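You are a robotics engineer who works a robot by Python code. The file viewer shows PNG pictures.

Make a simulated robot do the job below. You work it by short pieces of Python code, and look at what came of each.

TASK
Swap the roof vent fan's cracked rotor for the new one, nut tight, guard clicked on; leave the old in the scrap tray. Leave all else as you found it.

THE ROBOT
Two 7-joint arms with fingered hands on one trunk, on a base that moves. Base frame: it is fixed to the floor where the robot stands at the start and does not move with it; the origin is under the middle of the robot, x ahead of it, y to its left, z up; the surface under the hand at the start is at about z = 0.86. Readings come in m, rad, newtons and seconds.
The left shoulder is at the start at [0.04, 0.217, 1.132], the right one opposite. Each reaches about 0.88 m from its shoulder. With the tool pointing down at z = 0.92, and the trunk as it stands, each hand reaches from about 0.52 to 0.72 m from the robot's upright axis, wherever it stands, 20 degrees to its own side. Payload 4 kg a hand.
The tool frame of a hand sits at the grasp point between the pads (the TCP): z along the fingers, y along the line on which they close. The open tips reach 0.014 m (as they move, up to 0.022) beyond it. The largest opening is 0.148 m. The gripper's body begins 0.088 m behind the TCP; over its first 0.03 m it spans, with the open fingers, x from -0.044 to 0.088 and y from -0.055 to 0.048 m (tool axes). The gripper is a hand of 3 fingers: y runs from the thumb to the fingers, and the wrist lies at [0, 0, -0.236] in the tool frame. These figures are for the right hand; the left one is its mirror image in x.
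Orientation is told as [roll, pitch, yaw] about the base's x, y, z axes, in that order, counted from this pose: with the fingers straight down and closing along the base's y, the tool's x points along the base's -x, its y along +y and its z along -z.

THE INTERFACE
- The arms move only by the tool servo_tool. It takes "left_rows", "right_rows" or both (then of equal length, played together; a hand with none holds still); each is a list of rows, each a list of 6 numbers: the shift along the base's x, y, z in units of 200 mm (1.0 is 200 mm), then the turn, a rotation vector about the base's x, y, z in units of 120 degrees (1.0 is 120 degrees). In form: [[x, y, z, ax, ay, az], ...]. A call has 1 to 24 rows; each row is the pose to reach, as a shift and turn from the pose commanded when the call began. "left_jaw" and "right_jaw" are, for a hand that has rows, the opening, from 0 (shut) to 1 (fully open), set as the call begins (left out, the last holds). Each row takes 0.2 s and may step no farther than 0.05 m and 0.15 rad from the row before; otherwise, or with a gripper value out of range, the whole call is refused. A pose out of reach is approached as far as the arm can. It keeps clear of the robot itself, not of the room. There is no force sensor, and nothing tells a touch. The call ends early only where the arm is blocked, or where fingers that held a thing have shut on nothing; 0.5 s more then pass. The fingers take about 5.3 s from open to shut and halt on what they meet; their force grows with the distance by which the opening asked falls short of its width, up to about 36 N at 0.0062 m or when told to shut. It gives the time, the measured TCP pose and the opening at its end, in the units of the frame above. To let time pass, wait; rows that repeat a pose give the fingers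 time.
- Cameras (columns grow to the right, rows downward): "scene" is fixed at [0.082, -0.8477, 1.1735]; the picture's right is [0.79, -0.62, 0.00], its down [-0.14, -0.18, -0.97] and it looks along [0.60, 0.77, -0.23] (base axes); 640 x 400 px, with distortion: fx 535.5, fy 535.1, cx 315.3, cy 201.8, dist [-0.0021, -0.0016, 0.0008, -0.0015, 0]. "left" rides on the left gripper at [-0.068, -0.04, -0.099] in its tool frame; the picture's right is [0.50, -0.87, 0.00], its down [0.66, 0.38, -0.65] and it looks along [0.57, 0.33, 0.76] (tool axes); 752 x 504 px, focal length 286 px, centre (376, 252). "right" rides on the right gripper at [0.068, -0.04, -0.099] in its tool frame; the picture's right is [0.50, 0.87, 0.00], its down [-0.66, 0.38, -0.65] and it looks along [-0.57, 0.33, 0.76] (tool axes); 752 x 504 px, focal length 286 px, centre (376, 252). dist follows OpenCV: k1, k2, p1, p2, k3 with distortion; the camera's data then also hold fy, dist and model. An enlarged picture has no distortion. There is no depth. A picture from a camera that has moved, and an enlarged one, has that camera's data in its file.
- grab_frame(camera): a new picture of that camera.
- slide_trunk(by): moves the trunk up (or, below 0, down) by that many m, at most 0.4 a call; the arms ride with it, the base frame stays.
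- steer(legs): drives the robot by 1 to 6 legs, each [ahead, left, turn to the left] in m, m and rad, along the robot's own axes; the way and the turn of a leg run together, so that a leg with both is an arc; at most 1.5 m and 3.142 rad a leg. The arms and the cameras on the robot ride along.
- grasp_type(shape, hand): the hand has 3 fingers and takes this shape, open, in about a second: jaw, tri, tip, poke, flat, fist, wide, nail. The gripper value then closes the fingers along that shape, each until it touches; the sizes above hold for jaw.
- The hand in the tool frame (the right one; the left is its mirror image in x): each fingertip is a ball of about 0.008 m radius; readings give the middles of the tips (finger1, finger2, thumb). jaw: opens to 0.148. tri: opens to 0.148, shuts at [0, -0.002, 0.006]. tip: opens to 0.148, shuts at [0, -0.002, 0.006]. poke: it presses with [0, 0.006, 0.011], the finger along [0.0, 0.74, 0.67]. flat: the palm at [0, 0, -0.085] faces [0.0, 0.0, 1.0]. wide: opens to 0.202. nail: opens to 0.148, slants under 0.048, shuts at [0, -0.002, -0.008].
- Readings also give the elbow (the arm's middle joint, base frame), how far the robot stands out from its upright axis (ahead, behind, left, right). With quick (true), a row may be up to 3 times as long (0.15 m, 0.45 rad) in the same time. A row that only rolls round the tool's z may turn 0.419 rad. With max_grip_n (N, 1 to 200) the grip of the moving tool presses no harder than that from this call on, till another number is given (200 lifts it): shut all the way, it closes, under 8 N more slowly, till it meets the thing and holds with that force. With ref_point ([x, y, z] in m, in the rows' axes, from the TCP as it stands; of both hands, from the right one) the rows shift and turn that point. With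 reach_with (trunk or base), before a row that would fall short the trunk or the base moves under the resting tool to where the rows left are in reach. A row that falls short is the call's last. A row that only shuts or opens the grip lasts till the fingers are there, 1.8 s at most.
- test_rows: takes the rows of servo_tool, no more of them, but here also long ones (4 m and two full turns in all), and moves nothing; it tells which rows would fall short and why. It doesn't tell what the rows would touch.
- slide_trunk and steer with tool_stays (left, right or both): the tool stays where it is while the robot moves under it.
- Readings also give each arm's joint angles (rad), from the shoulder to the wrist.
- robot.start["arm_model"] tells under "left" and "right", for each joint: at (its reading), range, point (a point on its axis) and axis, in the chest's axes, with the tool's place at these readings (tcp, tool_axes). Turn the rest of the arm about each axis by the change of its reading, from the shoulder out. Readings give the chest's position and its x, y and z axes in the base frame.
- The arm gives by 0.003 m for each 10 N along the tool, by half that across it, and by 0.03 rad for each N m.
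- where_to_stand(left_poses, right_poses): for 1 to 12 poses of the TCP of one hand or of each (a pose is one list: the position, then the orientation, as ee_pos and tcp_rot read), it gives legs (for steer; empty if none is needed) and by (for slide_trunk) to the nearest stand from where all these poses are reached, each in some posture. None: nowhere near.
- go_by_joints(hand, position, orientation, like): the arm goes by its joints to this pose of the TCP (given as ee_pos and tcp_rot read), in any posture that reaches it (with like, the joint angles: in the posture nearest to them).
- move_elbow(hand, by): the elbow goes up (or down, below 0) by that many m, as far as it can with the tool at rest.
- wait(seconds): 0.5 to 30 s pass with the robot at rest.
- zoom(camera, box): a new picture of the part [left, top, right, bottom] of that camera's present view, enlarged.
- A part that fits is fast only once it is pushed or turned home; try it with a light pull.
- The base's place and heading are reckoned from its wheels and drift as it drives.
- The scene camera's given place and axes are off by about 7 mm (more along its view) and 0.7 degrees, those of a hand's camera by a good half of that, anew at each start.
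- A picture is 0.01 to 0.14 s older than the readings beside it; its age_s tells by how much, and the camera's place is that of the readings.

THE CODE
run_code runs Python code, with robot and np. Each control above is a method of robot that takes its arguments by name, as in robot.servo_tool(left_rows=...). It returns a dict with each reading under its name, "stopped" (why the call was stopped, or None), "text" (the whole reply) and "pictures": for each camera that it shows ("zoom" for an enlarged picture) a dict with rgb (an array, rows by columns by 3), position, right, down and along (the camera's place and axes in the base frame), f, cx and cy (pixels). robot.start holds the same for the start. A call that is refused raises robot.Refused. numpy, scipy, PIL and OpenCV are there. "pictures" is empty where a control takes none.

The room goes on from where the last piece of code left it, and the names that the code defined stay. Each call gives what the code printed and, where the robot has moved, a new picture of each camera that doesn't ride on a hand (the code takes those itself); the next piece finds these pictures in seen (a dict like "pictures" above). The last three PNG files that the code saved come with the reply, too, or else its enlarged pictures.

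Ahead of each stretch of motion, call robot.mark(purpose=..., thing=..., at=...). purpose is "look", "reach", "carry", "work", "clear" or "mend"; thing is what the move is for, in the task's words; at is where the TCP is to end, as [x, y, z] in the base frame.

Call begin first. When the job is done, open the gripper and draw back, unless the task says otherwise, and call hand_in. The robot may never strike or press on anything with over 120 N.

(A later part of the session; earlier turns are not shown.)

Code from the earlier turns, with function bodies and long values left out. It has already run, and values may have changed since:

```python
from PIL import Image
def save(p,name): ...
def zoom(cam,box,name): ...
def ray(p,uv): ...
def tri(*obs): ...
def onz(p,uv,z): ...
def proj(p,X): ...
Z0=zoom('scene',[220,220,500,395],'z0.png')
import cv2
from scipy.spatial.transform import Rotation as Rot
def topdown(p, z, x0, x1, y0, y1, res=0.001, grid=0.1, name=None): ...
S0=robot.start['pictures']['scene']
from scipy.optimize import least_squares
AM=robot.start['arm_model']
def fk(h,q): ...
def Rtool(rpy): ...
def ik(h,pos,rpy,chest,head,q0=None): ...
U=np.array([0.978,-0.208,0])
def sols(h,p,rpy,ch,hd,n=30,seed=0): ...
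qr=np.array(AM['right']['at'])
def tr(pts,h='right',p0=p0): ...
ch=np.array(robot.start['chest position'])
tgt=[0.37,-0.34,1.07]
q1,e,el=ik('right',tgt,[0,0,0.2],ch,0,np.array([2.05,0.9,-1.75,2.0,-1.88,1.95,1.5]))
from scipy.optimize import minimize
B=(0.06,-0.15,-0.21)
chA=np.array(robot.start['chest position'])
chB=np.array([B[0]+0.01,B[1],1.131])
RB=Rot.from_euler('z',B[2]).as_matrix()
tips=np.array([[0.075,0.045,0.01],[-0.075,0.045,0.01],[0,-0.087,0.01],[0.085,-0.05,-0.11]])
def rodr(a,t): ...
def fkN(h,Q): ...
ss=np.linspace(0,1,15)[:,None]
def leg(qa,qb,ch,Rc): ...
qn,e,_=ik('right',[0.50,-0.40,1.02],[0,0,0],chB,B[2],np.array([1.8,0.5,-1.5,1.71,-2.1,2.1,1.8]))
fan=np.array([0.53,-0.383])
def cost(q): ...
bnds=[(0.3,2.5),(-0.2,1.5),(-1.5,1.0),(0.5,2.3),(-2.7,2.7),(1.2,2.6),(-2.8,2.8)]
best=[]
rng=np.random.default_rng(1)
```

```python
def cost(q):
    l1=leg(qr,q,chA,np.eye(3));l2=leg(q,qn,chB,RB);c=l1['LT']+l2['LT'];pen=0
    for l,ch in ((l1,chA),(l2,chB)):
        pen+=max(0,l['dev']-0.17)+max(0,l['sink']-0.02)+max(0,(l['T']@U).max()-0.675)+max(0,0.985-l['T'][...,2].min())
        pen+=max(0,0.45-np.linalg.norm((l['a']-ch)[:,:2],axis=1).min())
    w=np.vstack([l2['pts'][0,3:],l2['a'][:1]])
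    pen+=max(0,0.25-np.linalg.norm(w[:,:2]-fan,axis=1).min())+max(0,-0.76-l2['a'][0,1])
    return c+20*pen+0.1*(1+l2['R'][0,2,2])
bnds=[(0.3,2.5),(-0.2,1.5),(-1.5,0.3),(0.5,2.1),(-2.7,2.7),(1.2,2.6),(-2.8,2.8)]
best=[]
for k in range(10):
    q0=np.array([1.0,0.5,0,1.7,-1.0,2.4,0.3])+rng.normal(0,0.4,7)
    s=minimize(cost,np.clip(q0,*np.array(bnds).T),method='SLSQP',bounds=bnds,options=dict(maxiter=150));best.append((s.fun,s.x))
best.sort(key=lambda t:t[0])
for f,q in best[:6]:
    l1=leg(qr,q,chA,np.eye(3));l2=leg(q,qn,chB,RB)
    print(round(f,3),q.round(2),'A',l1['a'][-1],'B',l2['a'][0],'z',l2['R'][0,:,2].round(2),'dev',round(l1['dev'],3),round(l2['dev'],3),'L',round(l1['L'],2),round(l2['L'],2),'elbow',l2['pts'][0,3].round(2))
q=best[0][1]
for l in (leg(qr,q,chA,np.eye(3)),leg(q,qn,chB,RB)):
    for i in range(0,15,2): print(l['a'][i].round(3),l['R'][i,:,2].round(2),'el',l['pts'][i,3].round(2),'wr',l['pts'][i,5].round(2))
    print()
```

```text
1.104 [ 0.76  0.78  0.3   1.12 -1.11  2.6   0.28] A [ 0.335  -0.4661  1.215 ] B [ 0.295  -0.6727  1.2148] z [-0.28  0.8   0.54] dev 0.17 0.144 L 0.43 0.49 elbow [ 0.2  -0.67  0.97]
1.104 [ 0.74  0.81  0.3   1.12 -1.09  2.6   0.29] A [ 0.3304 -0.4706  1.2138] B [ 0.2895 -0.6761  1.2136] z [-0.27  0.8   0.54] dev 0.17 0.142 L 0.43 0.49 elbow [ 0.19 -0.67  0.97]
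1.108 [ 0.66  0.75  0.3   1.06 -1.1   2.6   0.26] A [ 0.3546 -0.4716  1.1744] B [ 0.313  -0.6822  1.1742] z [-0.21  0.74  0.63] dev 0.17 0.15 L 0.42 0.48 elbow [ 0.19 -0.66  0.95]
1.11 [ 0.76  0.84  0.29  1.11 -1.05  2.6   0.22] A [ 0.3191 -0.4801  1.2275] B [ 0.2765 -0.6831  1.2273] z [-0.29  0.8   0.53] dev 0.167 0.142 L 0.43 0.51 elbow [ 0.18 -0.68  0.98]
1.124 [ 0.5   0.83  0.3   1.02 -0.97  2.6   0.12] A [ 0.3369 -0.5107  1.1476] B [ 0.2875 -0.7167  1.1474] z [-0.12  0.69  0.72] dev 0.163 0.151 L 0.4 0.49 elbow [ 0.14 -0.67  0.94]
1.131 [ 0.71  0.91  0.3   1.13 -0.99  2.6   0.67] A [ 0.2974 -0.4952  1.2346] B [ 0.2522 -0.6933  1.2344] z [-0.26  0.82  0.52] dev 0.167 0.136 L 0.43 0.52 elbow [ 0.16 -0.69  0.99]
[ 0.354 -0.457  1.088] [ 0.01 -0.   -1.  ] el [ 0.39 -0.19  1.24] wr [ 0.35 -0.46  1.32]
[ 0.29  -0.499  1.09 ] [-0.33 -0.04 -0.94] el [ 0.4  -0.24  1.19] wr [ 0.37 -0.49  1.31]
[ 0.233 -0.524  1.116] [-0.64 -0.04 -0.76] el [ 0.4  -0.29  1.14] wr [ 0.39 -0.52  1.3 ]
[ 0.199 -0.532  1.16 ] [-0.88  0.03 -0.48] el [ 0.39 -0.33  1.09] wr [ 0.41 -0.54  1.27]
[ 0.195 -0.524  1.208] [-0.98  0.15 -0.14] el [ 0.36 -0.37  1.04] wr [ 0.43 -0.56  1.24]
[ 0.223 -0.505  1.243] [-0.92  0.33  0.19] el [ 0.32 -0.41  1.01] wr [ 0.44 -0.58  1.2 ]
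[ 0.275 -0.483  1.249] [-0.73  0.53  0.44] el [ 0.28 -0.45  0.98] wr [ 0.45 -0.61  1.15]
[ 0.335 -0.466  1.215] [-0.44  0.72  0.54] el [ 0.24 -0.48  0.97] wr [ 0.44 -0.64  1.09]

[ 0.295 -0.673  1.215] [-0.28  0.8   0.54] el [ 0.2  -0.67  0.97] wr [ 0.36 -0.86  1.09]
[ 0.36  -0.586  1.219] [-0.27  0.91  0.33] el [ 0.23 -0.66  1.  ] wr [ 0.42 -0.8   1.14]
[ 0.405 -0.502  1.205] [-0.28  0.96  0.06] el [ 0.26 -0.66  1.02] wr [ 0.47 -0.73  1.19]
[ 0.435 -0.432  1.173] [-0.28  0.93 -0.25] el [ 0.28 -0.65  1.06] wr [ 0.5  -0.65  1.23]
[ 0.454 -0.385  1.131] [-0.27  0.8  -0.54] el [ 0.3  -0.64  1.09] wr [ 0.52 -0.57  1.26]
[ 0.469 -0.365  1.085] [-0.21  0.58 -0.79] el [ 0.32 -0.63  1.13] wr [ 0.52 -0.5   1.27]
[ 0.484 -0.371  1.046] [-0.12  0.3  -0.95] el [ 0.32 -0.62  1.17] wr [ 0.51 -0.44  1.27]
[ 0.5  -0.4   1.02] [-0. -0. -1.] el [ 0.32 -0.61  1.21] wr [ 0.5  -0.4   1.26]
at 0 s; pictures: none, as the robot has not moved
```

```python
def ik3(h,pos,rpy,chest,head,q0,q3):
    m=AM[h];lo,hi=np.array(m['range']).T
    Rc=Rot.from_euler('z',head).as_matrix()
    p=Rc.T@(np.array(pos)-chest);R=Rc.T@Rtool(rpy)
    def f(q):
        a,b,_=fk(h,q)
        return np.r_[(a-p)*10,Rot.from_matrix(b@R.T).as_rotvec(),0.02*(q[2]-q3)]
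    s=least_squares(f,q0,bounds=(lo,hi))
    return s.x,np.linalg.norm(s.fun[:6])
for dz in (0.1,0.2):
  chT=chB+[0,0,dz]
  for tg in ([0.53,-0.383,1.0],[0.53,-0.383,0.97]):
    for q3 in (-0.6,-0.9,-1.2):
        q,e=ik3('right',tg,[0,0,0],chT,B[2],np.array([1.0,0.3,q3,1.71,-2.1,2.4,1.8]),q3)
        l=leg(qr,q,chT,RB);a=l['a'];d=a[-1]-a[0];s=np.clip((a-a[0])@d/(d@d),0,1)
        print(dz,tg[2],q.round(2),round(e,3),'dev',round(l['dev'],3),round(np.linalg.norm(a-a[0]-s[:,None]*d,axis=1).max(),3),'L',round(l['L'],2),'mid',a[7].round(2),l['R'][7,:,2].round(2))
```

```text
0.1 1.0 [ 1.24  0.46 -1.06  1.71 -2.86  2.56  1.45] 0.0 dev 0.417 0.392 L 1.12 mid [ 0.22 -0.37  1.42] [-0.64  0.61 -0.46]
0.1 1.0 [ 1.24  0.46 -1.06  1.71 -2.86  2.56  1.45] 0.0 dev 0.417 0.392 L 1.12 mid [ 0.22 -0.37  1.42] [-0.64  0.61 -0.46]
0.1 1.0 [ 1.33  0.5  -1.2   1.71 -2.62  2.34  1.64] 0.0 dev 0.438 0.413 L 1.17 mid [ 0.2  -0.36  1.44] [-0.67  0.57 -0.47]
0.1 0.97 [ 1.18  0.46 -1.06  1.71 -2.86  2.49  1.49] 0.0 dev 0.427 0.397 L 1.16 mid [ 0.22 -0.37  1.42] [-0.65  0.64 -0.42]
0.1 0.97 [ 1.18  0.46 -1.06  1.71 -2.86  2.49  1.49] 0.0 dev 0.427 0.397 L 1.16 mid [ 0.22 -0.37  1.42] [-0.65  0.64 -0.42]
0.1 0.97 [ 1.27  0.5  -1.2   1.71 -2.65  2.3   1.66] 0.0 dev 0.447 0.416 L 1.2 mid [ 0.21 -0.36  1.44] [-0.68  0.6  -0.43]
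0.2 1.0 [ 1.05  0.46 -1.09  1.67 -2.86  2.31  1.55] 0.0 dev 0.455 0.411 L 1.24 mid [ 0.25 -0.36  1.53] [-0.66  0.69 -0.3 ]
0.2 1.0 [ 1.05  0.46 -1.09  1.67 -2.86  2.31  1.55] 0.0 dev 0.455 0.411 L 1.24 mid [ 0.25 -0.36  1.53] [-0.66  0.69 -0.3 ]
0.2 1.0 [ 1.12  0.48 -1.2   1.67 -2.71  2.17  1.67] 0.0 dev 0.47 0.425 L 1.28 mid [ 0.24 -0.35  1.54] [-0.68  0.66 -0.32]
0.2 0.97 [ 1.    0.45 -1.1   1.63 -2.86  2.23  1.58] 0.0 dev 0.468 0.418 L 1.29 mid [ 0.26 -0.35  1.53] [-0.66  0.71 -0.24]
0.2 0.97 [ 1.    0.45 -1.1   1.63 -2.86  2.23  1.58] 0.0 dev 0.468 0.418 L 1.29 mid [ 0.26 -0.35  1.53] [-0.66  0.71 -0.24]
0.2 0.97 [ 1.06  0.48 -1.2   1.63 -2.73  2.12  1.68] 0.0 dev 0.481 0.43 L 1.32 mid [ 0.25 -0.35  1.54] [-0.68  0.69 -0.26]
at 0 s; pictures: none, as the robot has not moved
```

```python
V=np.array([0.208,0.978,0])
lh=np.array([0.448,-0.069])
pts={'park':[0.605,0.05,0.89],'parkUp':[0.605,0.05,0.95],'rot':[0.57,-0.105,0.88],'rotUp':[0.56,-0.16,0.98],'fan':[0.53,-0.383,0.90],'fanUp':[0.53,-0.383,1.02],'tray':[0.47,-0.70,0.885],'trayUp':[0.47,-0.70,0.95]}
for bx,by,hd in [(0,-0.02,0.7),(0.0,-0.04,0.8),(-0.02,-0.05,0.9),(0.02,-0.05,0.9),(-0.02,-0.06,1.0)]:
    Rc=Rot.from_euler('z',hd).as_matrix();ch=np.array([bx,by,1.131])+Rc@[0.01,0,0];print('stand',bx,by,hd)
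    L=Rc[:2,:2]@lh+[bx,by]
    for k,p in pts.items():
        q,e=ik3('right',p,[0,0,hd],ch,hd,qr,1.3)
        P_=fk('right',q)[2]@Rc.T+ch
        seg=P_[3]+np.linspace(0,1,11)[:,None]*(P_[5]-P_[3])
        print('  ',k,q.round(2),round(e,3),'elbow',P_[3].round(2),'to left hand',np.linalg.norm(seg[:,:2]-L,axis=1).min().round(2))
```

```text
stand 0 -0.02 0.7
   park [ 1.3  -0.4   1.18  1.68  0.9   2.38 -0.52] 0.0 elbow [0.36 0.15 1.05] to left hand 0.07
   parkUp [ 1.44 -0.4   1.2   1.66  0.72  2.45 -0.6 ] 0.0 elbow [0.36 0.16 1.1 ] to left hand 0.06
   rot [ 1.28 -0.22  1.3   2.02  0.84  2.39 -1.07] 0.0 elbow [0.41 0.11 1.04] to left hand 0.11
   rotUp [ 1.58 -0.1   1.3   2.04  0.61  2.27 -1.2 ] 0.0 elbow [0.45 0.09 1.15] to left hand 0.14
   fan [ 1.14  0.51  1.39  1.92  0.52  2.86 -2.07] 0.0 elbow [ 0.52 -0.13  1.01] to left hand 0.37
   fanUp [ 1.86  0.45  1.3   1.85  0.62  2.   -1.44] 0.0 elbow [ 0.52 -0.1   1.23] to left hand 0.35
   tray [ 2.11  1.44  1.3   0.76  0.79  1.73 -1.15] 0.0 elbow [ 0.42 -0.43  1.15] to left hand 0.64
   trayUp [ 1.56  1.46  1.3   0.74  1.01  2.19 -1.38] 0.0 elbow [ 0.42 -0.43  1.14] to left hand 0.65
stand 0.0 -0.04 0.8
   park [ 1.36 -0.36  1.3   1.73  0.92  2.25 -0.56] 0.0 elbow [0.35 0.16 1.07] to left hand 0.07
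   parkUp [ 1.5  -0.35  1.3   1.71  0.76  2.3  -0.62] 0.0 elbow [0.36 0.16 1.12] to left hand 0.07
   rot [ 1.26 -0.14  1.3   2.07  0.79  2.46 -1.24] 0.0 elbow [0.41 0.11 1.03] to left hand 0.13
   rotUp [ 1.59 -0.02  1.3   2.08  0.6   2.25 -1.32] 0.0 elbow [0.45 0.09 1.15] to left hand 0.17
   fan [ 1.11  0.6   1.45  1.97  0.5   2.86 -2.22] 0.0 elbow [ 0.53 -0.13  1.01] to left hand 0.4
   fanUp [ 1.98  0.52  1.3   1.9   0.64  1.83 -1.45] 0.0 elbow [ 0.52 -0.1   1.26] to left hand 0.37
   tray [ 1.94  1.52  1.3   0.84  0.92  1.82 -1.37] 0.0 elbow [ 0.44 -0.42  1.14] to left hand 0.66
   trayUp [ 1.59  1.54  1.3   0.82  0.97  2.18 -1.55] 0.0 elbow [ 0.43 -0.43  1.14] to left hand 0.66
stand -0.02 -0.05 0.9
   park [ 1.35 -0.22  1.3   1.71  0.92  2.29 -0.7 ] 0.0 elbow [0.36 0.16 1.06] to left hand 0.11
   parkUp [ 1.5  -0.22  1.3   1.69  0.76  2.32 -0.74] 0.0 elbow [0.36 0.17 1.11] to left hand 0.1
   rot [ 1.22 -0.    1.3   2.03  0.74  2.56 -1.41] 0.0 elbow [0.41 0.1  1.02] to left hand 0.18
   rotUp [ 1.59  0.11  1.3   2.05  0.61  2.26 -1.42] 0.0 elbow [0.45 0.09 1.15] to left hand 0.22
   fan [ 1.07  0.71  1.5   1.92  0.52  2.86 -2.28] 0.0 elbow [ 0.52 -0.13  1.01] to left hand 0.44
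   fanUp [ 2.16  0.6   1.3   1.85  0.63  1.64 -1.38] 0.0 elbow [ 0.5  -0.11  1.3 ] to left hand 0.41
   tray [ 1.82  1.68  1.3   0.71  0.99  1.9  -1.42] 0.0 elbow [ 0.42 -0.43  1.12] to left hand 0.69
   trayUp [ 1.55  1.7   1.3   0.68  1.03  2.18 -1.56] 0.0 elbow [ 0.41 -0.43  1.14] to left hand 0.7
stand 0.02 -0.05 0.9
   park [ 1.34 -0.32  1.3   1.87  0.88  2.3  -0.77] 0.0 elbow [0.37 0.18 1.06] to left hand 0.08
   parkUp [ 1.49 -0.32  1.3   1.85  0.72  2.31 -0.81] 0.0 elbow [0.37 0.18 1.11] to left hand 0.08
   rot [ 1.21 -0.06  1.3   2.19  0.67  2.6  -1.54] 0.0 elbow [0.44 0.12 1.01] to left hand 0.16
   rotUp [ 1.62  0.06  1.3   2.2   0.6   2.19 -1.49] 0.0 elbow [0.48 0.1  1.16] to left hand 0.2
   fan [ 1.06  0.71  1.54  2.05  0.46  2.86 -2.44] 0.0 elbow [ 0.56 -0.14  1.01] to left hand 0.45
   fanUp [ 2.35  0.54  1.3   1.98  0.61  1.39 -1.32] 0.0 elbow [ 0.51 -0.12  1.35] to left hand 0.41
   tray [ 1.83  1.66  1.3   0.9   0.98  1.89 -1.59] 0.0 elbow [ 0.46 -0.42  1.12] to left hand 0.69
   trayUp [ 1.59  1.67  1.3   0.87  0.96  2.19 -1.73] 0.0 elbow [ 0.46 -0.42  1.14] to left hand 0.69
stand -0.02 -0.06 1.0
   park [ 1.33 -0.13  1.3   1.76  0.89  2.34 -0.88] 0.0 elbow [0.36 0.17 1.06] to left hand 0.14
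   parkUp [ 1.49 -0.13  1.3   1.75  0.74  2.33 -0.9 ] 0.0 elbow [0.37 0.18 1.11] to left hand 0.13
   rot [ 1.16  0.12  1.3   2.07  0.61  2.75 -1.7 ] 0.0 elbow [0.43 0.1  1.  ] to left hand 0.23
   rotUp [ 1.6   0.23  1.3   2.08  0.61  2.23 -1.56] 0.0 elbow [0.47 0.1  1.15] to left hand 0.26
   fan [ 2.97  0.78  1.51  1.93  0.33  0.57 -0.61] 0.0 elbow [ 0.44 -0.26  1.37] to left hand 0.56
   fanUp [ 2.58  0.6   1.3   1.85  0.49  1.23 -1.13] 0.0 elbow [ 0.46 -0.14  1.38] to left hand 0.46
   tray [ 1.75  1.83  1.3   0.65  1.04  1.94 -1.52] 0.0 elbow [ 0.41 -0.43  1.12] to left hand 0.72
   trayUp [ 1.54  1.85  1.3   0.61  1.05  2.17 -1.63] 0.0 elbow [ 0.41 -0.43  1.14] to left hand 0.72
at 0 s; pictures: none, as the robot has not moved
```

```python
robot.mark(purpose='reach',thing='guard',at=[0.359,-0.459,1.081])
r=robot.steer(legs=[[-0.03,-0.047,0.85]],tool_stays='right');print(r['text'])
ST=r
LOG=[]
def shot(name,boxes=(),cam='right'):
    rr=robot.grab_frame(camera=cam);p=rr['pictures'][cam]
    out=[p]+[robot.zoom(camera=cam,box=b)['pictures']['zoom'] for b in boxes]
    for i,p in enumerate(out):
        p['tcp']=np.array(ST['right_ee_pos']);p['rot']=np.array(ST['right_tcp_rot']);p['cam']=cam
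        save(p,'%s_%d.png'%(name,i))
    IM[name]=out;return out
IM={}
o=shot('a',[[265,170,460,335]]);print({k:v for k,v in o[0].items() if k!='rgb'})
```

```text
time: 7.5
left_ee_pos: [0.3403, 0.2357, 1.0986]
left_tcp_rot: [0.001, 0.002, 0.843]
left_grip_width: 0.148
left_shape: jaw
left_fingertips: [[-0.0714, 0.0413, 0.0059], [0.0706, 0.0414, 0.0066], [0.0002, -0.0816, 0.0053]]
left_joint angles: [2.033, 0.037, -1.559, 1.4, -1.813, 2.059, -0.873]
left_elbow: [0.0891, 0.3535, 1.2938]
right_ee_pos: [0.3546, -0.459, 1.0818]
right_tcp_rot: [0.006, 0.002, -0.008]
right_grip_width: 0.1478
right_shape: jaw
right_fingertips: [[0.071, 0.0408, 0.0065], [-0.0716, 0.0399, 0.0063], [-0.0001, -0.0826, 0.0055]]
right_joint angles: [2.255, 0.812, 0.74, 2.068, 0.401, 1.951, -1.297]
right_elbow: [0.5025, -0.2286, 1.3008]
trunk travel left (down, up): [-0.302, 0.204]
robot x, y, heading: [-0.0056, -0.0551, 0.845]
stands out: [0.542, 0.276, 0.276, 0.607]
chest position: [-0.0041, -0.0519, 1.1316]
chest axes: [[0.6667, 0.7453, -0.0029], [-0.7453, 0.6668, 0.0023], [0.0037, 0.0006, 1.0]]
{'position': array([ 0.2842, -0.4975,  1.1812]), 'right': array([-0.4923,  0.8704,  0.0051]), 'down': array([0.6595, 0.3693, 0.6547]), 'along': array([ 0.568 ,  0.3256, -0.7559]), 'f': 286.1, 'cx': 376.0, 'cy': 252.0, 'age_s': 0.023, 'tcp': array([ 0.3546, -0.459 ,  1.0818]), 'rot': array([ 0.006,  0.002, -0.008]), 'cam': 'right'}
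at 8 s; pictures: scene, a_0.png, a_1.png
```

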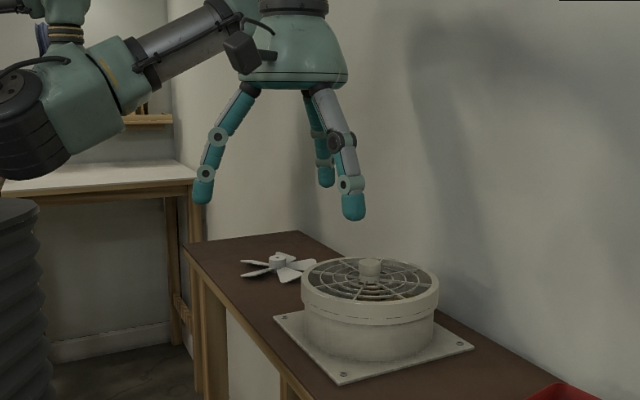

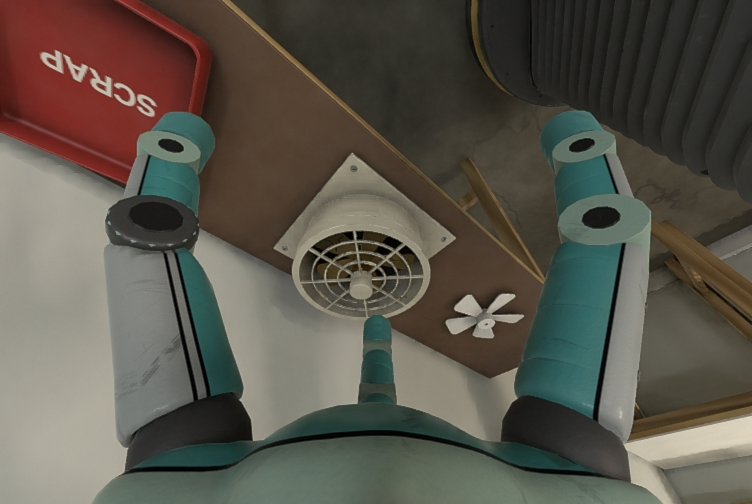

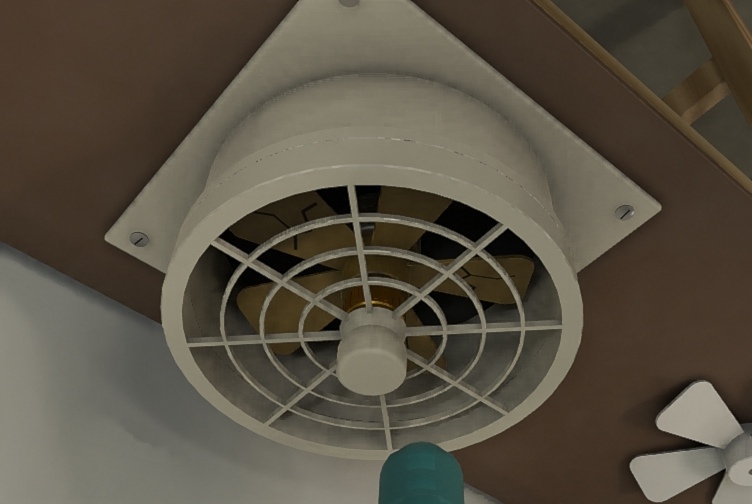

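```python
CMDp=np.array(ST['right_ee_pos']);CMDR=Rot.from_euler('xyz',ST['right_tcp_rot']);CMDyaw=ST['right_tcp_rot'][2]
TILT=np.array([ST['right_tcp_rot'][0],ST['right_tcp_rot'][1]])
def Rof(yaw,tilt): return Rot.from_rotvec([tilt[0],tilt[1],0])*Rot.from_euler('z',yaw)
def mkrows(poses):
    rows=[]
    for p,yaw,tilt in poses:
        rv=(Rof(yaw,tilt)*Rof(CMDyaw,TILT).inv()).as_rotvec()
        dy=yaw-CMDyaw
        if abs(dy)>np.pi and abs(rv[2]-dy)>1:
            n=np.linalg.norm(rv);rv=rv/n*(n-2*np.pi)
        rows.append([float(v) for v in np.r_[(np.array(p)-CMDp)/0.2,rv/np.radians(120)]])
    return rows
def brief(r):
    ft=np.array(r['right_fingertips'])
    zt=Rtool(r['right_tcp_rot'])[:,2]
    print('t',r['time'],'stopped',r['stopped'],'| cmd',CMDp,round(CMDyaw,3),'| pos',r['right_ee_pos'],'rot',r['right_tcp_rot'],'zaxis',zt[:2],'w',r['right_grip_width'])
    print('   q',r['right_joint angles'],'elbow',r['right_elbow'],'tips',ft.tolist(),'base',r['robot x, y, heading'],'chest',r['chest position'])
def play(poses,w=None,test=False,**kw):
    global CMDp,CMDyaw,TILT,ST
    rows=mkrows(poses)
    if test:
        print(robot.test_rows(right_rows=rows)['text']);return
    if w is not None: kw['right_jaw']=float(np.clip(w/0.148,0,1))
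    r=robot.servo_tool(right_rows=rows,**kw)
    CMDp=np.array(poses[-1][0],float);CMDyaw=poses[-1][1];TILT=np.array(poses[-1][2],float);ST=r
    LOG.append((CMDp.copy(),CMDyaw,TILT.copy(),{k:v for k,v in r.items() if k!='pictures'}))
    brief(r)
    extra=[l for l in r['text'].split('\n') if not l.startswith(('time','left_','right_','trunk','robot x','stands','chest'))]
    if extra: print('   NOTE',extra)
    return r
def path(way,yaw=None,tilt=None,n=None,v=0.03,blend=0.03):
    yaw=CMDyaw if yaw is None else yaw;tilt=TILT if tilt is None else np.array(tilt,float)
    W=[CMDp]+[np.array(p,float) for p in way];D=[W[0]]
    for i in range(1,len(W)-1):
        a,b,c=W[i-1],W[i],W[i+1];la,lc=np.linalg.norm(a-b),np.linalg.norm(c-b)
        pa=b+(a-b)/la*min(blend,la/2);pc=b+(c-b)/lc*min(blend,lc/2)
        D+=[(1-t)**2*pa+2*t*(1-t)*b+t*t*pc for t in np.linspace(0,1,9)]
    D=np.array(D+[W[-1]]);s=np.r_[0,np.cumsum(np.linalg.norm(np.diff(D,axis=0),axis=1)+1e-9)]
    if n is None: n=int(min(24,max(2,np.ceil(max(s[-1]/v,abs(yaw-CMDyaw)/0.14)+1.5))))
    k=np.arange(n);wt=np.minimum(1,np.minimum(k+1,n-k)/2.5);f=np.cumsum(wt)/wt.sum()
    return [(np.array([np.interp(u*s[-1],s,D[:,j]) for j in range(3)]),CMDyaw+(yaw-CMDyaw)*u,TILT+(tilt-TILT)*u) for u in f]
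Z2_=np.zeros(2)
play([(p,0,Z2_) for p in [[0.53,-0.383,1.0],[0.53,-0.383,0.945],[0.53,-0.383,1.0],[0.605,0.05,0.98],[0.605,0.05,0.89],[0.6,0.05,0.98],[0.53,-0.383,0.98],[0.53,-0.383,0.895],[0.53,-0.383,0.99],[0.47,-0.70,0.96],[0.47,-0.70,0.885],[0.47,-0.70,0.96],[0.53,-0.383,0.98],[0.57,-0.105,0.96],[0.57,-0.105,0.88]]],test=True)
robot.mark(purpose='reach',thing='guard',at=[0.53,-0.383,1.0])
r=play(path([[0.53,-0.383,1.0]],yaw=0,tilt=[0,0],n=16),w=0.055)
o=shot('b',[[226,30,526,230]])
```

```text
every row is in reach
right fingertips at the last pose, as now bent (base frame): [[0.497, -0.064, 0.876], [0.639, -0.064, 0.876], [0.568, -0.187, 0.876]]
t 12.1 stopped None | cmd [ 0.53  -0.383  1.   ] 0.0 | pos [0.5273, -0.3825, 1.0023] rot [-0.003, -0.003, 0.002] zaxis [ 0.003 -0.003] w 0.0534
   q [1.751, 0.592, 1.246, 1.939, 0.616, 2.136, -0.899] elbow [0.535, -0.1102, 1.1927] tips [[0.03, 0.0175, 0.0062], [-0.03, 0.0173, 0.005], [-0.0007, -0.0359, 0.0062]] base [-0.0056, -0.0551, 0.845] chest [-0.0035, -0.0503, 1.1303]
   NOTE ["right joints allow a turn about the tool's z of: [4.363, -3.665]"]
at 12 s; pictures: scene, b_0.png, b_1.png
```

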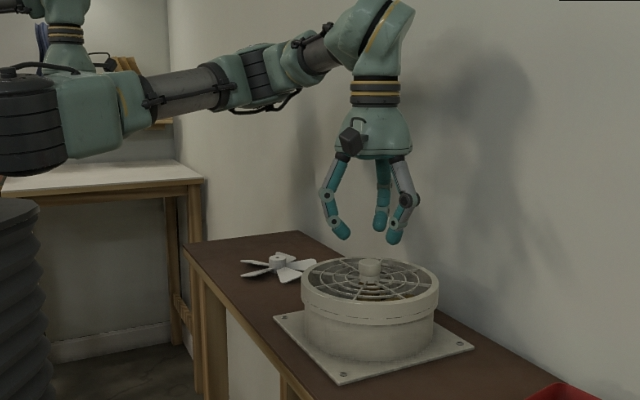

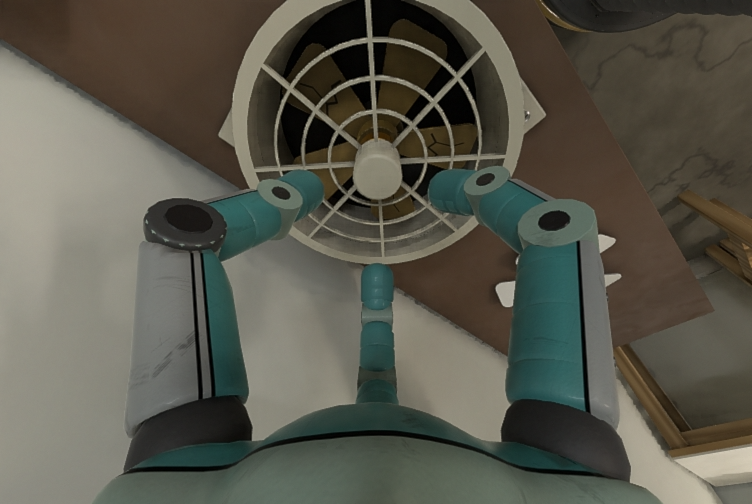

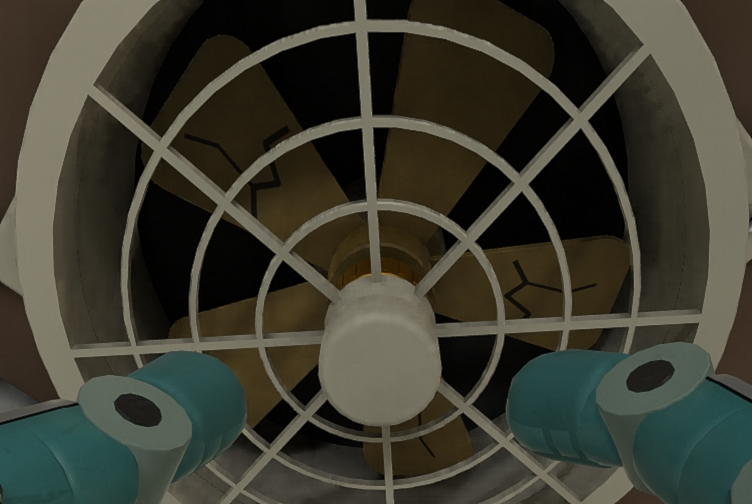

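```python
Sb=zoom('scene',[300,200,445,305],'z1.png')
o=shot('b2',[[270,130,490,300]])
a1=IM['a'][1];b1=IM['b'][1]
print('knob',tri((a1,(371,371)),(b1,(380,374))))
for ua,ub in [((214,240),(91,87)),((504,223),(646,44)),((562,328),(703,319)),((188,345),(70,354))]:
    print(tri((a1,ua),(b1,ub)))
print('screw L',tri((a1,(624,212)),(IM['b'][0],(527.5,115))))
print('corner L',tri((a1,(661,207)),(IM['b'][0],(545.5,114.5))))
print('corner R',tri((a1,(105,238)),(IM['b'][0],(218.5,135))))
```

```text
knob (array([ 0.5241, -0.382 ,  0.948 ]), [0.0003, 0.0003])
(array([ 0.5066, -0.4591,  0.9299]), [0.0009, 0.0009])
(array([ 0.4456, -0.3679,  0.9299]), [0.0, 0.0])
(array([ 0.4793, -0.3175,  0.9317]), [0.0001, 0.0001])
(array([ 0.5658, -0.4479,  0.9305]), [0.0009, 0.0009])
screw L (array([ 0.4558, -0.2876,  0.8631]), [0.0006, 0.0006])
corner L (array([ 0.4481, -0.271 ,  0.8569]), [0.0002, 0.0002])
corner R (array([ 0.5957, -0.4939,  0.8565]), [0.0006, 0.0006])
at 12 s; pictures: z1.png, b2_0.png, b2_1.png
```

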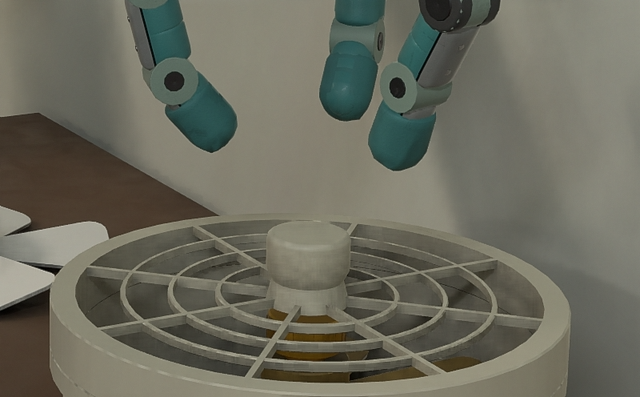

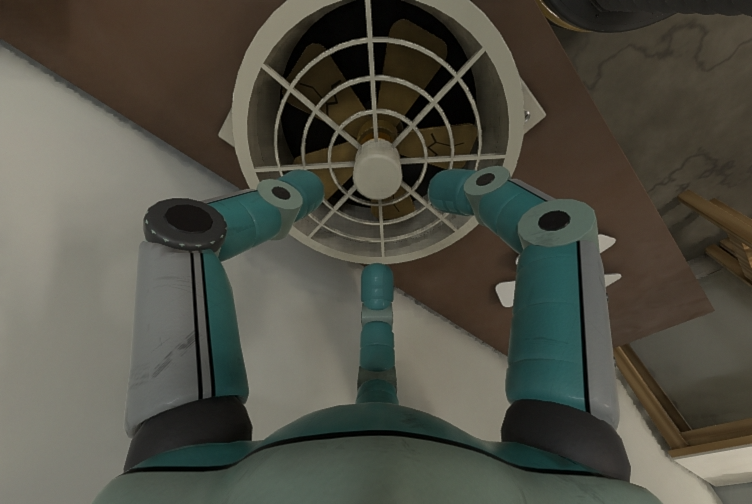

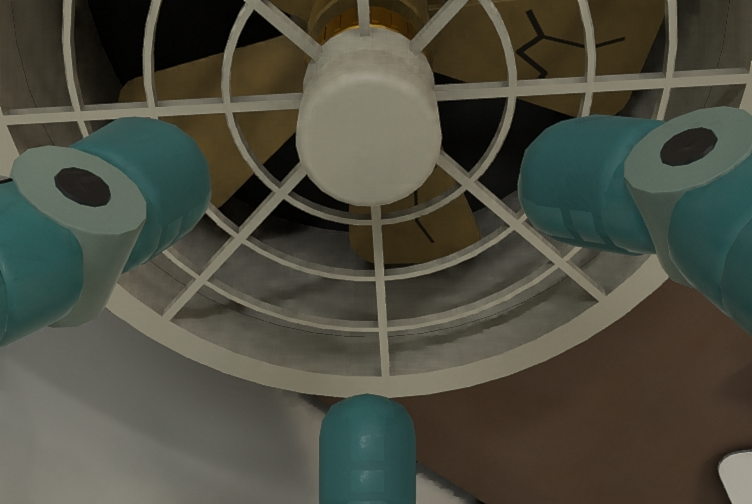

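```python
VIEW={'a':dict(tcp=IM['a'][0]['tcp'],rot=IM['a'][0]['rot'],tips=np.array(robot.start['right_fingertips'])),
      'b':dict(tcp=IM['b'][0]['tcp'],rot=IM['b'][0]['rot'],tips=np.array(ST['right_fingertips']))}
b2=IM['b2'][1]
OBS=[]  # (view or 'S', picture, landmark, uv, sigma px)
def add(v,p,d,s=1.5):
    for k,uv in d.items(): OBS.append((v,p,k,np.array(uv,float),s))
add('a',a1,dict(knob=(371,371),s0=(352,186),s1=(504,223),s2=(562,328),s3=(507,412),s4=(390,449),s5=(266,425),s6=(188,345),s7=(214,240),scL=(624,212),scR=(139,239),cL=(661,207),cR=(105,238)))
add('a',IM['a'][0],dict(scN=(353.5,168.5),cN=(352,153),rotor=(486.5,324),tcor=(492,377.5)),0.8)
add('b',b1,dict(knob=(380,374),s1=(646,44),s2=(703,319),s6=(70,354),s7=(91,87)),2)
add('b',b2,dict(s3=(603,298),s4=(385,377),s5=(167,317)),2)
add('b',IM['b'][0],dict(scL=(527.5,115),cL=(545.5,114.5),cR=(218.5,135),tcor=(713,312)),0.8)
add('S',Sb,dict(knob=(308,233),s0=(87,270),s1=(194,226),s2=(353,222),s5=(440,363)) if False else dict(knob=(308,233)),2)
add('S',Z0,dict(scR=(546,280),scL=(149,220),scN=(281,349),cR=(579,287),cL=(122,218),cN=(273,371),rotor=(133,85),tcor=(180,23)))
add('S',Sb,{('b',0):(211,127),('b',1):(345,96),('b',2):(395,144)},3)
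add('b',b2,{('b',0):(575,180),('b',1):(367,441),('b',2):(155,178)},7)
def corr(p,c,dv=None):
    A=np.stack([p['right'],p['down'],p['along']],1);u,_,vt=np.linalg.svd(A);A=u@vt
    pos=p['position']+A@c[:3];A=A@Rot.from_rotvec(c[3:]).as_matrix()
    if dv is not None:
        Rv=Rot.from_rotvec(dv[3:]).as_matrix();pos=p['tcp']+dv[:3]+Rv@(pos-p['tcp']);A=Rv@A
    q=dict(p);q.update(position=pos,right=A[:,0],down=A[:,1],along=A[:,2]);return q
def BA(verbose=True):
    global CH,CS,LM,DV
    names=sorted({o[2] for o in OBS if isinstance(o[2],str)});views=list(VIEW)
    X0=[tri(*[(o[1],o[3]) for o in OBS if o[2]==n])[0] for n in names]
    x0=np.r_[np.zeros(12+6*len(views)),np.ravel(X0)]
    def un(x): return x[:6],x[6:12],{v:x[12+6*i:18+6*i] for i,v in enumerate(views)},dict(zip(names,x[12+6*len(views):].reshape(-1,3)))
    def f(x):
        ch,cs,dv,L=un(x);res=[];cache={}
        for v,p,k,uv,s in OBS:
            if id(p) not in cache: cache[id(p)]=corr(p,cs) if v=='S' else corr(p,ch,dv[v])
            if isinstance(k,str): X=L[k]
            else:
                W=VIEW[k[0]];d=dv[k[0]];X=W['tcp']+d[:3]+Rot.from_rotvec(d[3:]).apply(Rtool(W['rot'])@W['tips'][k[1]])
            res.append((proj(cache[id(p)],X)-uv)/s)
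        pr=[ch/np.r_[[.0025]*3,[.005]*3],cs/np.r_[[.008]*3,[.012]*3]]+[d/np.r_[[.0006]*3,[.0025]*3] for d in dv.values()]
        return np.r_[np.ravel(res),np.ravel(pr)]
    s=least_squares(f,x0,x_scale=1e-3,loss='soft_l1',f_scale=2);CH,CS,DV,LM=un(s.x)
    if verbose:
        cov=np.linalg.inv(s.jac.T@s.jac);print('hand',CH,'sd',np.sqrt(np.diag(cov))[:6]);print('scene',CS)
        for n in names: print(' ',n,LM[n])
        R_=s.fun[:2*len(OBS)].reshape(-1,2)
        print('rms',np.sqrt((R_**2).mean()),[(o[0],o[2],r.round(1).tolist()) for o,r in zip(OBS,R_) if np.abs(r).max()>2])
BA()
print('ring centre',np.mean([LM['s%d'%i] for i in range(8)],0))
Sc=corr(Sb,CS);k=LM['knob']
for dz in (0,0.005,0.01,0.015,0.02,0.025): print(dz,proj(Sc,k-[0,0,dz]-0.0135*np.array([0.69,0.72,0])))
print('knob dia',84/Sc['f']*((k-Sc['position'])@Sc['along']))
```

```text
hand [-0.0013  0.0034 -0.0015 -0.0023 -0.0025 -0.0005] sd [0.0008 0.0008 0.0014 0.0038 0.0038 0.0043]
scene [-0.0031  0.0029 -0.0093  0.0197 -0.0065 -0.0018]
  cL [ 0.4505 -0.2738  0.8644]
  cN [ 0.4129 -0.4574  0.8631]
  cR [ 0.5972 -0.4945  0.8631]
  knob [ 0.5232 -0.3845  0.958 ]
  rotor [ 0.5615 -0.118   0.8887]
  s0 [ 0.3414 -0.475   1.1059]
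  s1 [ 0.4481 -0.3691  0.9354]
  s2 [ 0.4813 -0.3196  0.9377]
  s3 [ 0.5401 -0.3075  0.9352]
  s4 [ 0.5893 -0.3411  0.936 ]
  s5 [ 0.5975 -0.3997  0.9385]
  s6 [ 0.5667 -0.4487  0.9368]
  s7 [ 0.5084 -0.4597  0.9356]
  scL [ 0.4584 -0.2889  0.868 ]
  scN [ 0.4271 -0.4474  0.8652]
  scR [ 0.5885 -0.4801  0.8645]
  tcor [ 0.4742 -0.2518  1.031 ]
rms 7.140802615391962 [('a', 'tcor', [-1.5, -23.2]), ('S', 'cL', [2.0, 1.3]), ('S', 'tcor', [-31.1, -54.4])]
ring centre [ 0.5091 -0.3901  0.9576]
0 [308.2334 247.7782]
0.005 [307.9099 262.2843]
0.01 [307.5874 276.7453]
0.015 [307.2659 291.1613]
0.02 [306.9454 305.5327]
0.025 [306.6259 319.8595]
knob dia 0.02811247838699667
at 12 s; pictures: none, as the robot has not moved
```

```python
OBS[:]=[o for o in OBS if not (o[2]=='s0' or (o[2]=='tcor' and o[0]=='b'))]
add('b',IM['b'][0],dict(tfc=(713,312)),1.0);add('S',S0,dict(tfc=(182.5,244)),1.0)
BA()
print('ring centre',np.mean([LM['s%d'%i] for i in (1,2,3,5,6,7)],0))
Sc=corr(Sb,CS)
for i in range(1,8): print(i,proj(Sc,LM['s%d'%i]))
```

```text
hand [-0.0012  0.0032 -0.0027 -0.0054 -0.0028  0.0005] sd [0.0007 0.0008 0.0014 0.0039 0.0037 0.0043]
scene [-0.0006 -0.0035 -0.0018  0.0097 -0.0089  0.0003]
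  cL [ 0.4507 -0.2735  0.8651]
  cN [ 0.4126 -0.4578  0.866 ]
  cR [ 0.5964 -0.4943  0.8647]
  knob [ 0.5232 -0.3845  0.9584]
  rotor [ 0.5702 -0.106   0.8815]
  s1 [ 0.4478 -0.3692  0.9368]
  s2 [ 0.481  -0.32    0.9393]
  s3 [ 0.5394 -0.3081  0.9372]
  s4 [ 0.5881 -0.3418  0.9384]
  s5 [ 0.5966 -0.4     0.9405]
  s6 [ 0.5661 -0.4488  0.9382]
  s7 [ 0.5079 -0.4597  0.9368]
  scL [ 0.4587 -0.2888  0.8688]
  scN [ 0.4268 -0.4478  0.8677]
  scR [ 0.5874 -0.48    0.8662]
  tcor [0.777  0.1217 0.845 ]
  tfc [0.5083 0.1546 0.855 ]
rms 0.4314304675540479 []
ring centre [ 0.5231 -0.3843  0.9381]
1 [ 99.7888 334.4565]
2 [ 89.0789 263.2757]
3 [196.2431 226.5917]
4 [356.3201 220.4818]
5 [491.9969 252.2009]
6 [542.4574 318.4459]
7 [442.2427 377.3312]
at 12 s; pictures: none, as the robot has not moved
```

```python
add('S',Sb,dict(s2=(87,268),s3=(194,226),s4=(353,222),s5=(493,260),s6=(539,327),s1=(101,328),s7=(441,364)),2.5)
BA()
print('ring centre',np.mean([LM['s%d'%i] for i in (1,2,3,5,6,7)],0))
def circ(c,r,n=90):
    t=np.linspace(0,2*np.pi,n);return np.array(c)+r*np.stack([np.cos(t),np.sin(t),0*t],1)
def overlay(p,curves,name,pts=()):
    im=np.ascontiguousarray(np.asarray(p['rgb']).astype(np.uint8)).copy()
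    for C in curves:
        for u in proj(p,C): cv2.circle(im,(int(round(u[0]*16)),int(round(u[1]*16))),12,(0,255,0),-1,cv2.LINE_AA,4)
    for X in pts:
        u=proj(p,X);cv2.drawMarker(im,(int(round(u[0])),int(round(u[1]))),(255,0,0),0,10,1)
    Image.fromarray(im).save(name)
k=LM['knob'];T=VIEW['b']['tcp']+VIEW['b']['tips']@Rtool(VIEW['b']['rot']).T
cs=[circ(k,0.014,30),circ(k-[0,0,0.015],0.014,30),circ([k[0],k[1],0.938],0.086)]
overlay(corr(Sb,CS),cs,'z1.png',T);overlay(corr(b2,CH,DV['b']),cs,'z2.png',T)
```

```text
hand [-0.0011  0.0034 -0.0028 -0.0044 -0.0023 -0.0001] sd [0.0007 0.0008 0.0013 0.0038 0.0037 0.0042]
scene [-0.002   0.     -0.0053  0.0149 -0.0073 -0.0017]
  cL [ 0.4503 -0.2737  0.8651]
  cN [ 0.4129 -0.4576  0.8643]
  cR [ 0.597  -0.4945  0.864 ]
  knob [ 0.5232 -0.3844  0.9582]
  rotor [ 0.5676 -0.1097  0.884 ]
  s1 [ 0.4475 -0.3696  0.9378]
  s2 [ 0.481  -0.3192  0.938 ]
  s3 [ 0.5388 -0.3084  0.9377]
  s4 [ 0.5878 -0.3417  0.9383]
  s5 [ 0.599  -0.3994  0.9376]
  s6 [ 0.5671 -0.4487  0.9363]
  s7 [ 0.5072 -0.4594  0.9391]
  scL [ 0.4583 -0.2889  0.8687]
  scN [ 0.4272 -0.4475  0.8662]
  scR [ 0.5883 -0.4801  0.8653]
  tcor [0.7648 0.1048 0.8534]
  tfc [0.5068 0.1505 0.857 ]
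rms 0.6244713070633489 [('a', 's7', [-0.4, 2.2])]
ring centre [ 0.5234 -0.3841  0.9377]
at 12 s; pictures: z1.png, z2.png
```

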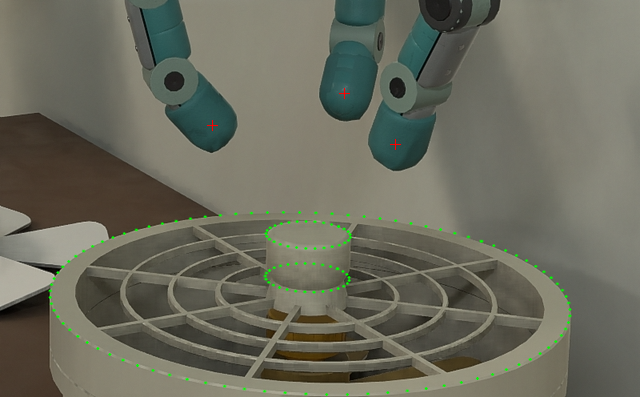

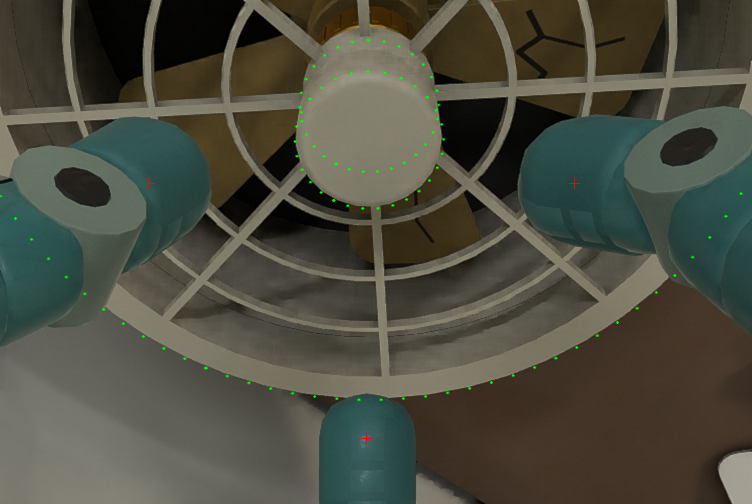

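```python
robot.mark(purpose='reach',thing='guard',at=[0.5233,-0.3842,0.954])
r=play(path([[0.526,-0.3847,0.952]],n=6),w=0.042)
Sx=zoom('scene',[320,225,420,300],'z1.png')
o=shot('c',[[286,130,466,290]])
```

```text
t 13.9 stopped None | cmd [ 0.526  -0.3847  0.952 ] 0.0 | pos [0.5232, -0.3851, 0.9549] rot [-0.003, -0.003, 0.002] zaxis [ 0.003 -0.003] w 0.0413
   q [1.627, 0.604, 1.375, 1.99, 0.747, 2.103, -0.913] elbow [0.5446, -0.1077, 1.1534] tips [[0.0249, 0.0144, 0.0059], [-0.0248, 0.0148, 0.0061], [-0.0003, -0.0293, 0.0062]] base [-0.0056, -0.0551, 0.845] chest [-0.0034, -0.0503, 1.1303]
   NOTE ["right joints allow a turn about the tool's z of: [4.363, -3.665]"]
at 14 s; pictures: scene, z1.png, c_0.png, c_1.png
```

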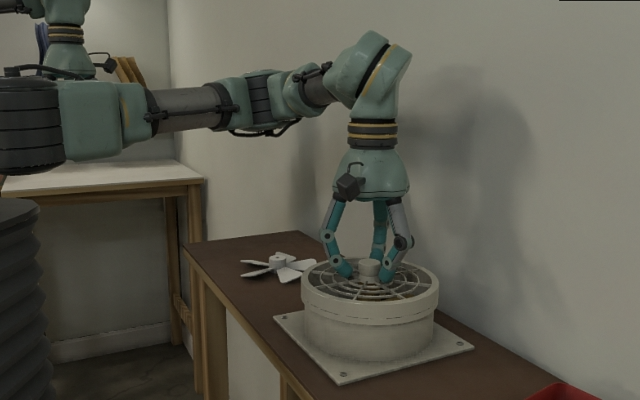

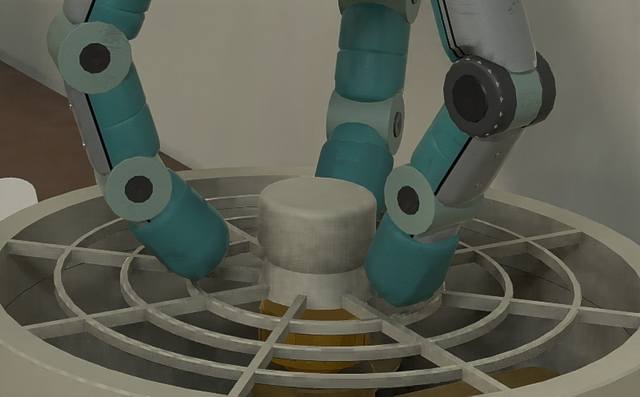

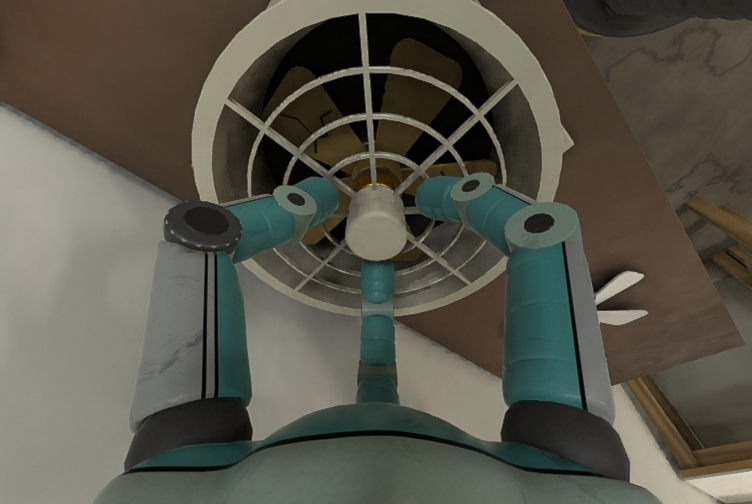

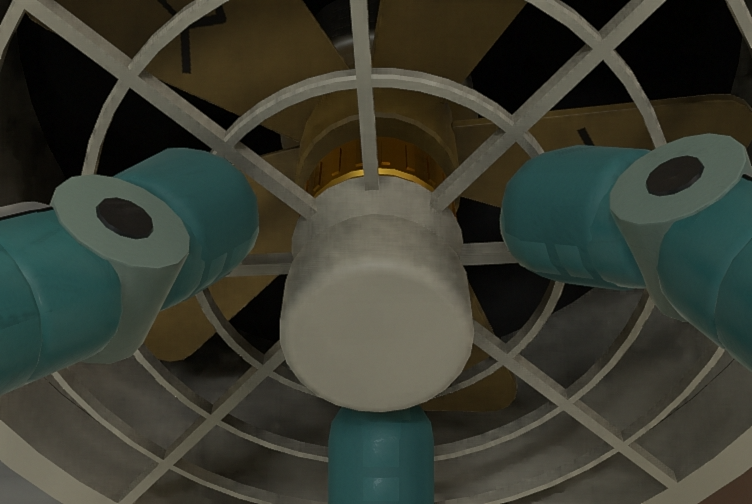

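```python
def keep(name): VIEW[name]=dict(tcp=np.array(ST['right_ee_pos']),rot=np.array(ST['right_tcp_rot']),tips=np.array(ST['right_fingertips']))
keep('c');Sc_=Sx
def grip(w,n=1,**kw): return play([(CMDp,CMDyaw,TILT)]*n,w=w,**kw)
r=grip(0)
Sg0=zoom('scene',[290,225,450,345],'z0.png');o=shot('g0',[[286,130,466,290]]);G0=ST
robot.mark(purpose='work',thing='guard',at=[0.5233,-0.3842,0.979])
r=play(path([CMDp+[0,0,0.025]],n=9))
Sg1=zoom('scene',[290,225,450,345],'z1.png')
o=shot('g1',[[286,130,466,290]]);G1=ST
```

```text
t 15.2 stopped None | cmd [ 0.526  -0.3847  0.952 ] 0.0 | pos [0.5239, -0.3848, 0.9535] rot [-0.003, -0.003, 0.002] zaxis [ 0.003 -0.003] w 0.0234
   q [1.625, 0.604, 1.377, 1.991, 0.749, 2.103, -0.913] elbow [0.5446, -0.1077, 1.1534] tips [[0.0145, 0.0107, 0.0059], [-0.0159, 0.01, 0.006], [-0.0003, -0.0181, 0.0054]] base [-0.0056, -0.0551, 0.845] chest [-0.0033, -0.0504, 1.1302]
   NOTE ["right joints allow a turn about the tool's z of: [4.363, -3.665]"]
t 17.7 stopped None | cmd [ 0.526  -0.3847  0.977 ] 0.0 | pos [0.5236, -0.3841, 0.9789] rot [-0.003, -0.003, 0.002] zaxis [ 0.003 -0.003] w 0.0238
   q [1.696, 0.6, 1.306, 1.97, 0.681, 2.112, -0.909] elbow [0.5365, -0.1104, 1.1755] tips [[0.0145, 0.0106, 0.0049], [-0.0157, 0.0095, 0.0047], [-0.0004, -0.0178, 0.0054]] base [-0.0056, -0.0551, 0.845] chest [-0.0033, -0.0504, 1.1302]
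   NOTE ["right joints allow a turn about the tool's z of: [4.363, -3.665]"]
at 18 s; pictures: scene, z1.png, g1_0.png, g1_1.png
```

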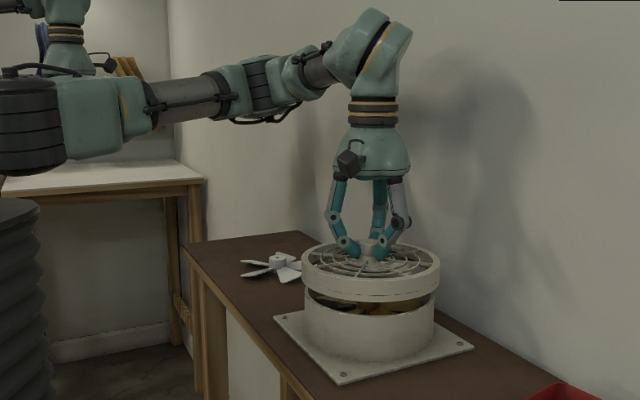

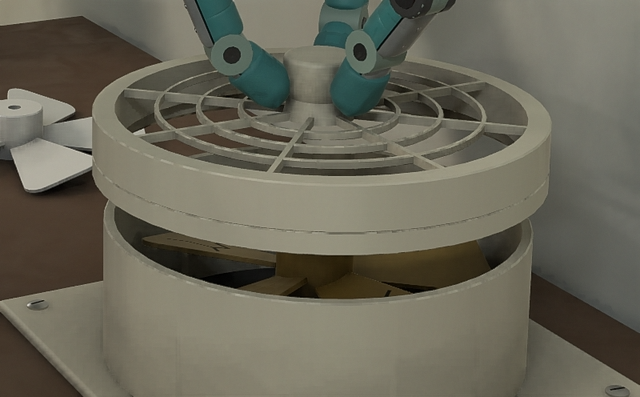

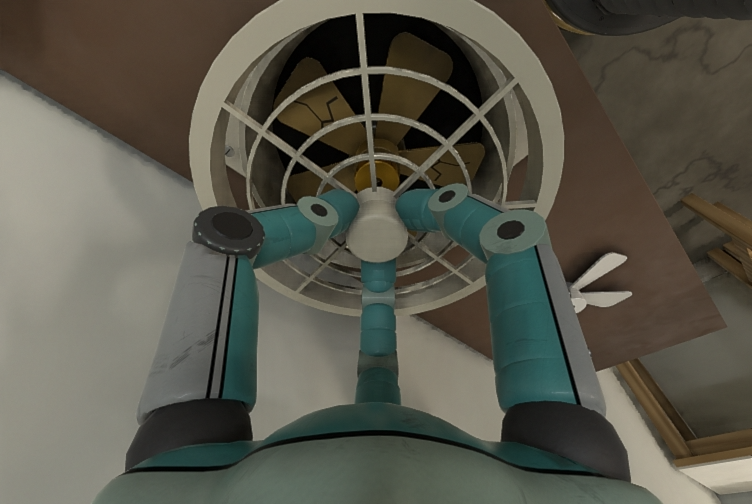

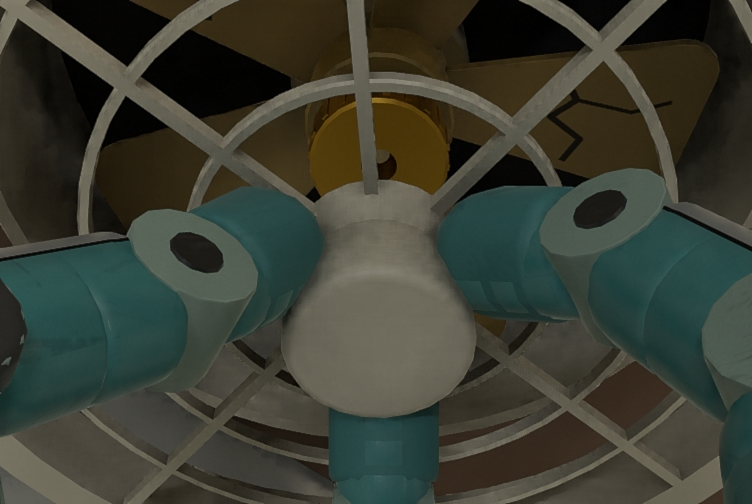

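```python
keep('g1')
g=corr(IM['g1'][0],CH);c_=corr(IM['c'][0],CH)
print('front-left corner',onz(g,(727,326),0.86),onz(c_,(742,345),0.86),onz(corr(IM['b'][0],CH),(713,312),0.86))
print('back-left',onz(corr(IM['a'][0],CH),(492,377.5),0.86),onz(corr(Z0,CS),(180,23),0.86))
print('blade tip',onz(g,(632,295),0.872),onz(g,(627,258),0.872),'hub',tri((g,(579.5,304)),(corr(IM['a'][0],CH),(486.5,324)),(corr(Z0,CS),(133,85))))
cx,cy=0.5235,-0.3842
overlay(corr(Sg1,CS),[circ([cx,cy,0.963],0.0855),circ([cx,cy,0.938],0.0855),circ([cx,cy,0.920],0.080),circ([cx,cy,0.864],0.080)],'z1.png')
park=0.61*U+0.18*V;print(park)
overlay(corr(Z0,CS),[circ([park[0],park[1],0.86],0.0855)],'z2.png')
overlay(g,[circ([park[0],park[1],0.86],0.0855)],'z3.png')
play(path([[0.528,-0.383,0.995],[park[0],park[1],0.97],[park[0],park[1],0.92]]),test=True)
```

```text
front-left corner [0.5045 0.1374 0.86  ] [0.5078 0.1383 0.86  ] [0.5065 0.1437 0.86  ]
back-left [0.7501 0.0923 0.86  ] [0.753  0.0855 0.86  ]
blade tip [ 0.5274 -0.0541  0.872 ] [ 0.4979 -0.1145  0.872 ] hub (array([ 0.5587, -0.1206,  0.8905]), [0.0019, 0.0018, 0.0022])
[0.634  0.0492 0.    ]
every row is in reach
right fingertips at the last pose, as now bent (base frame): [[0.617, 0.06, 0.917], [0.648, 0.06, 0.917], [0.632, 0.032, 0.917]]
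at 18 s; pictures: scene, z1.png, z2.png, z3.png
```

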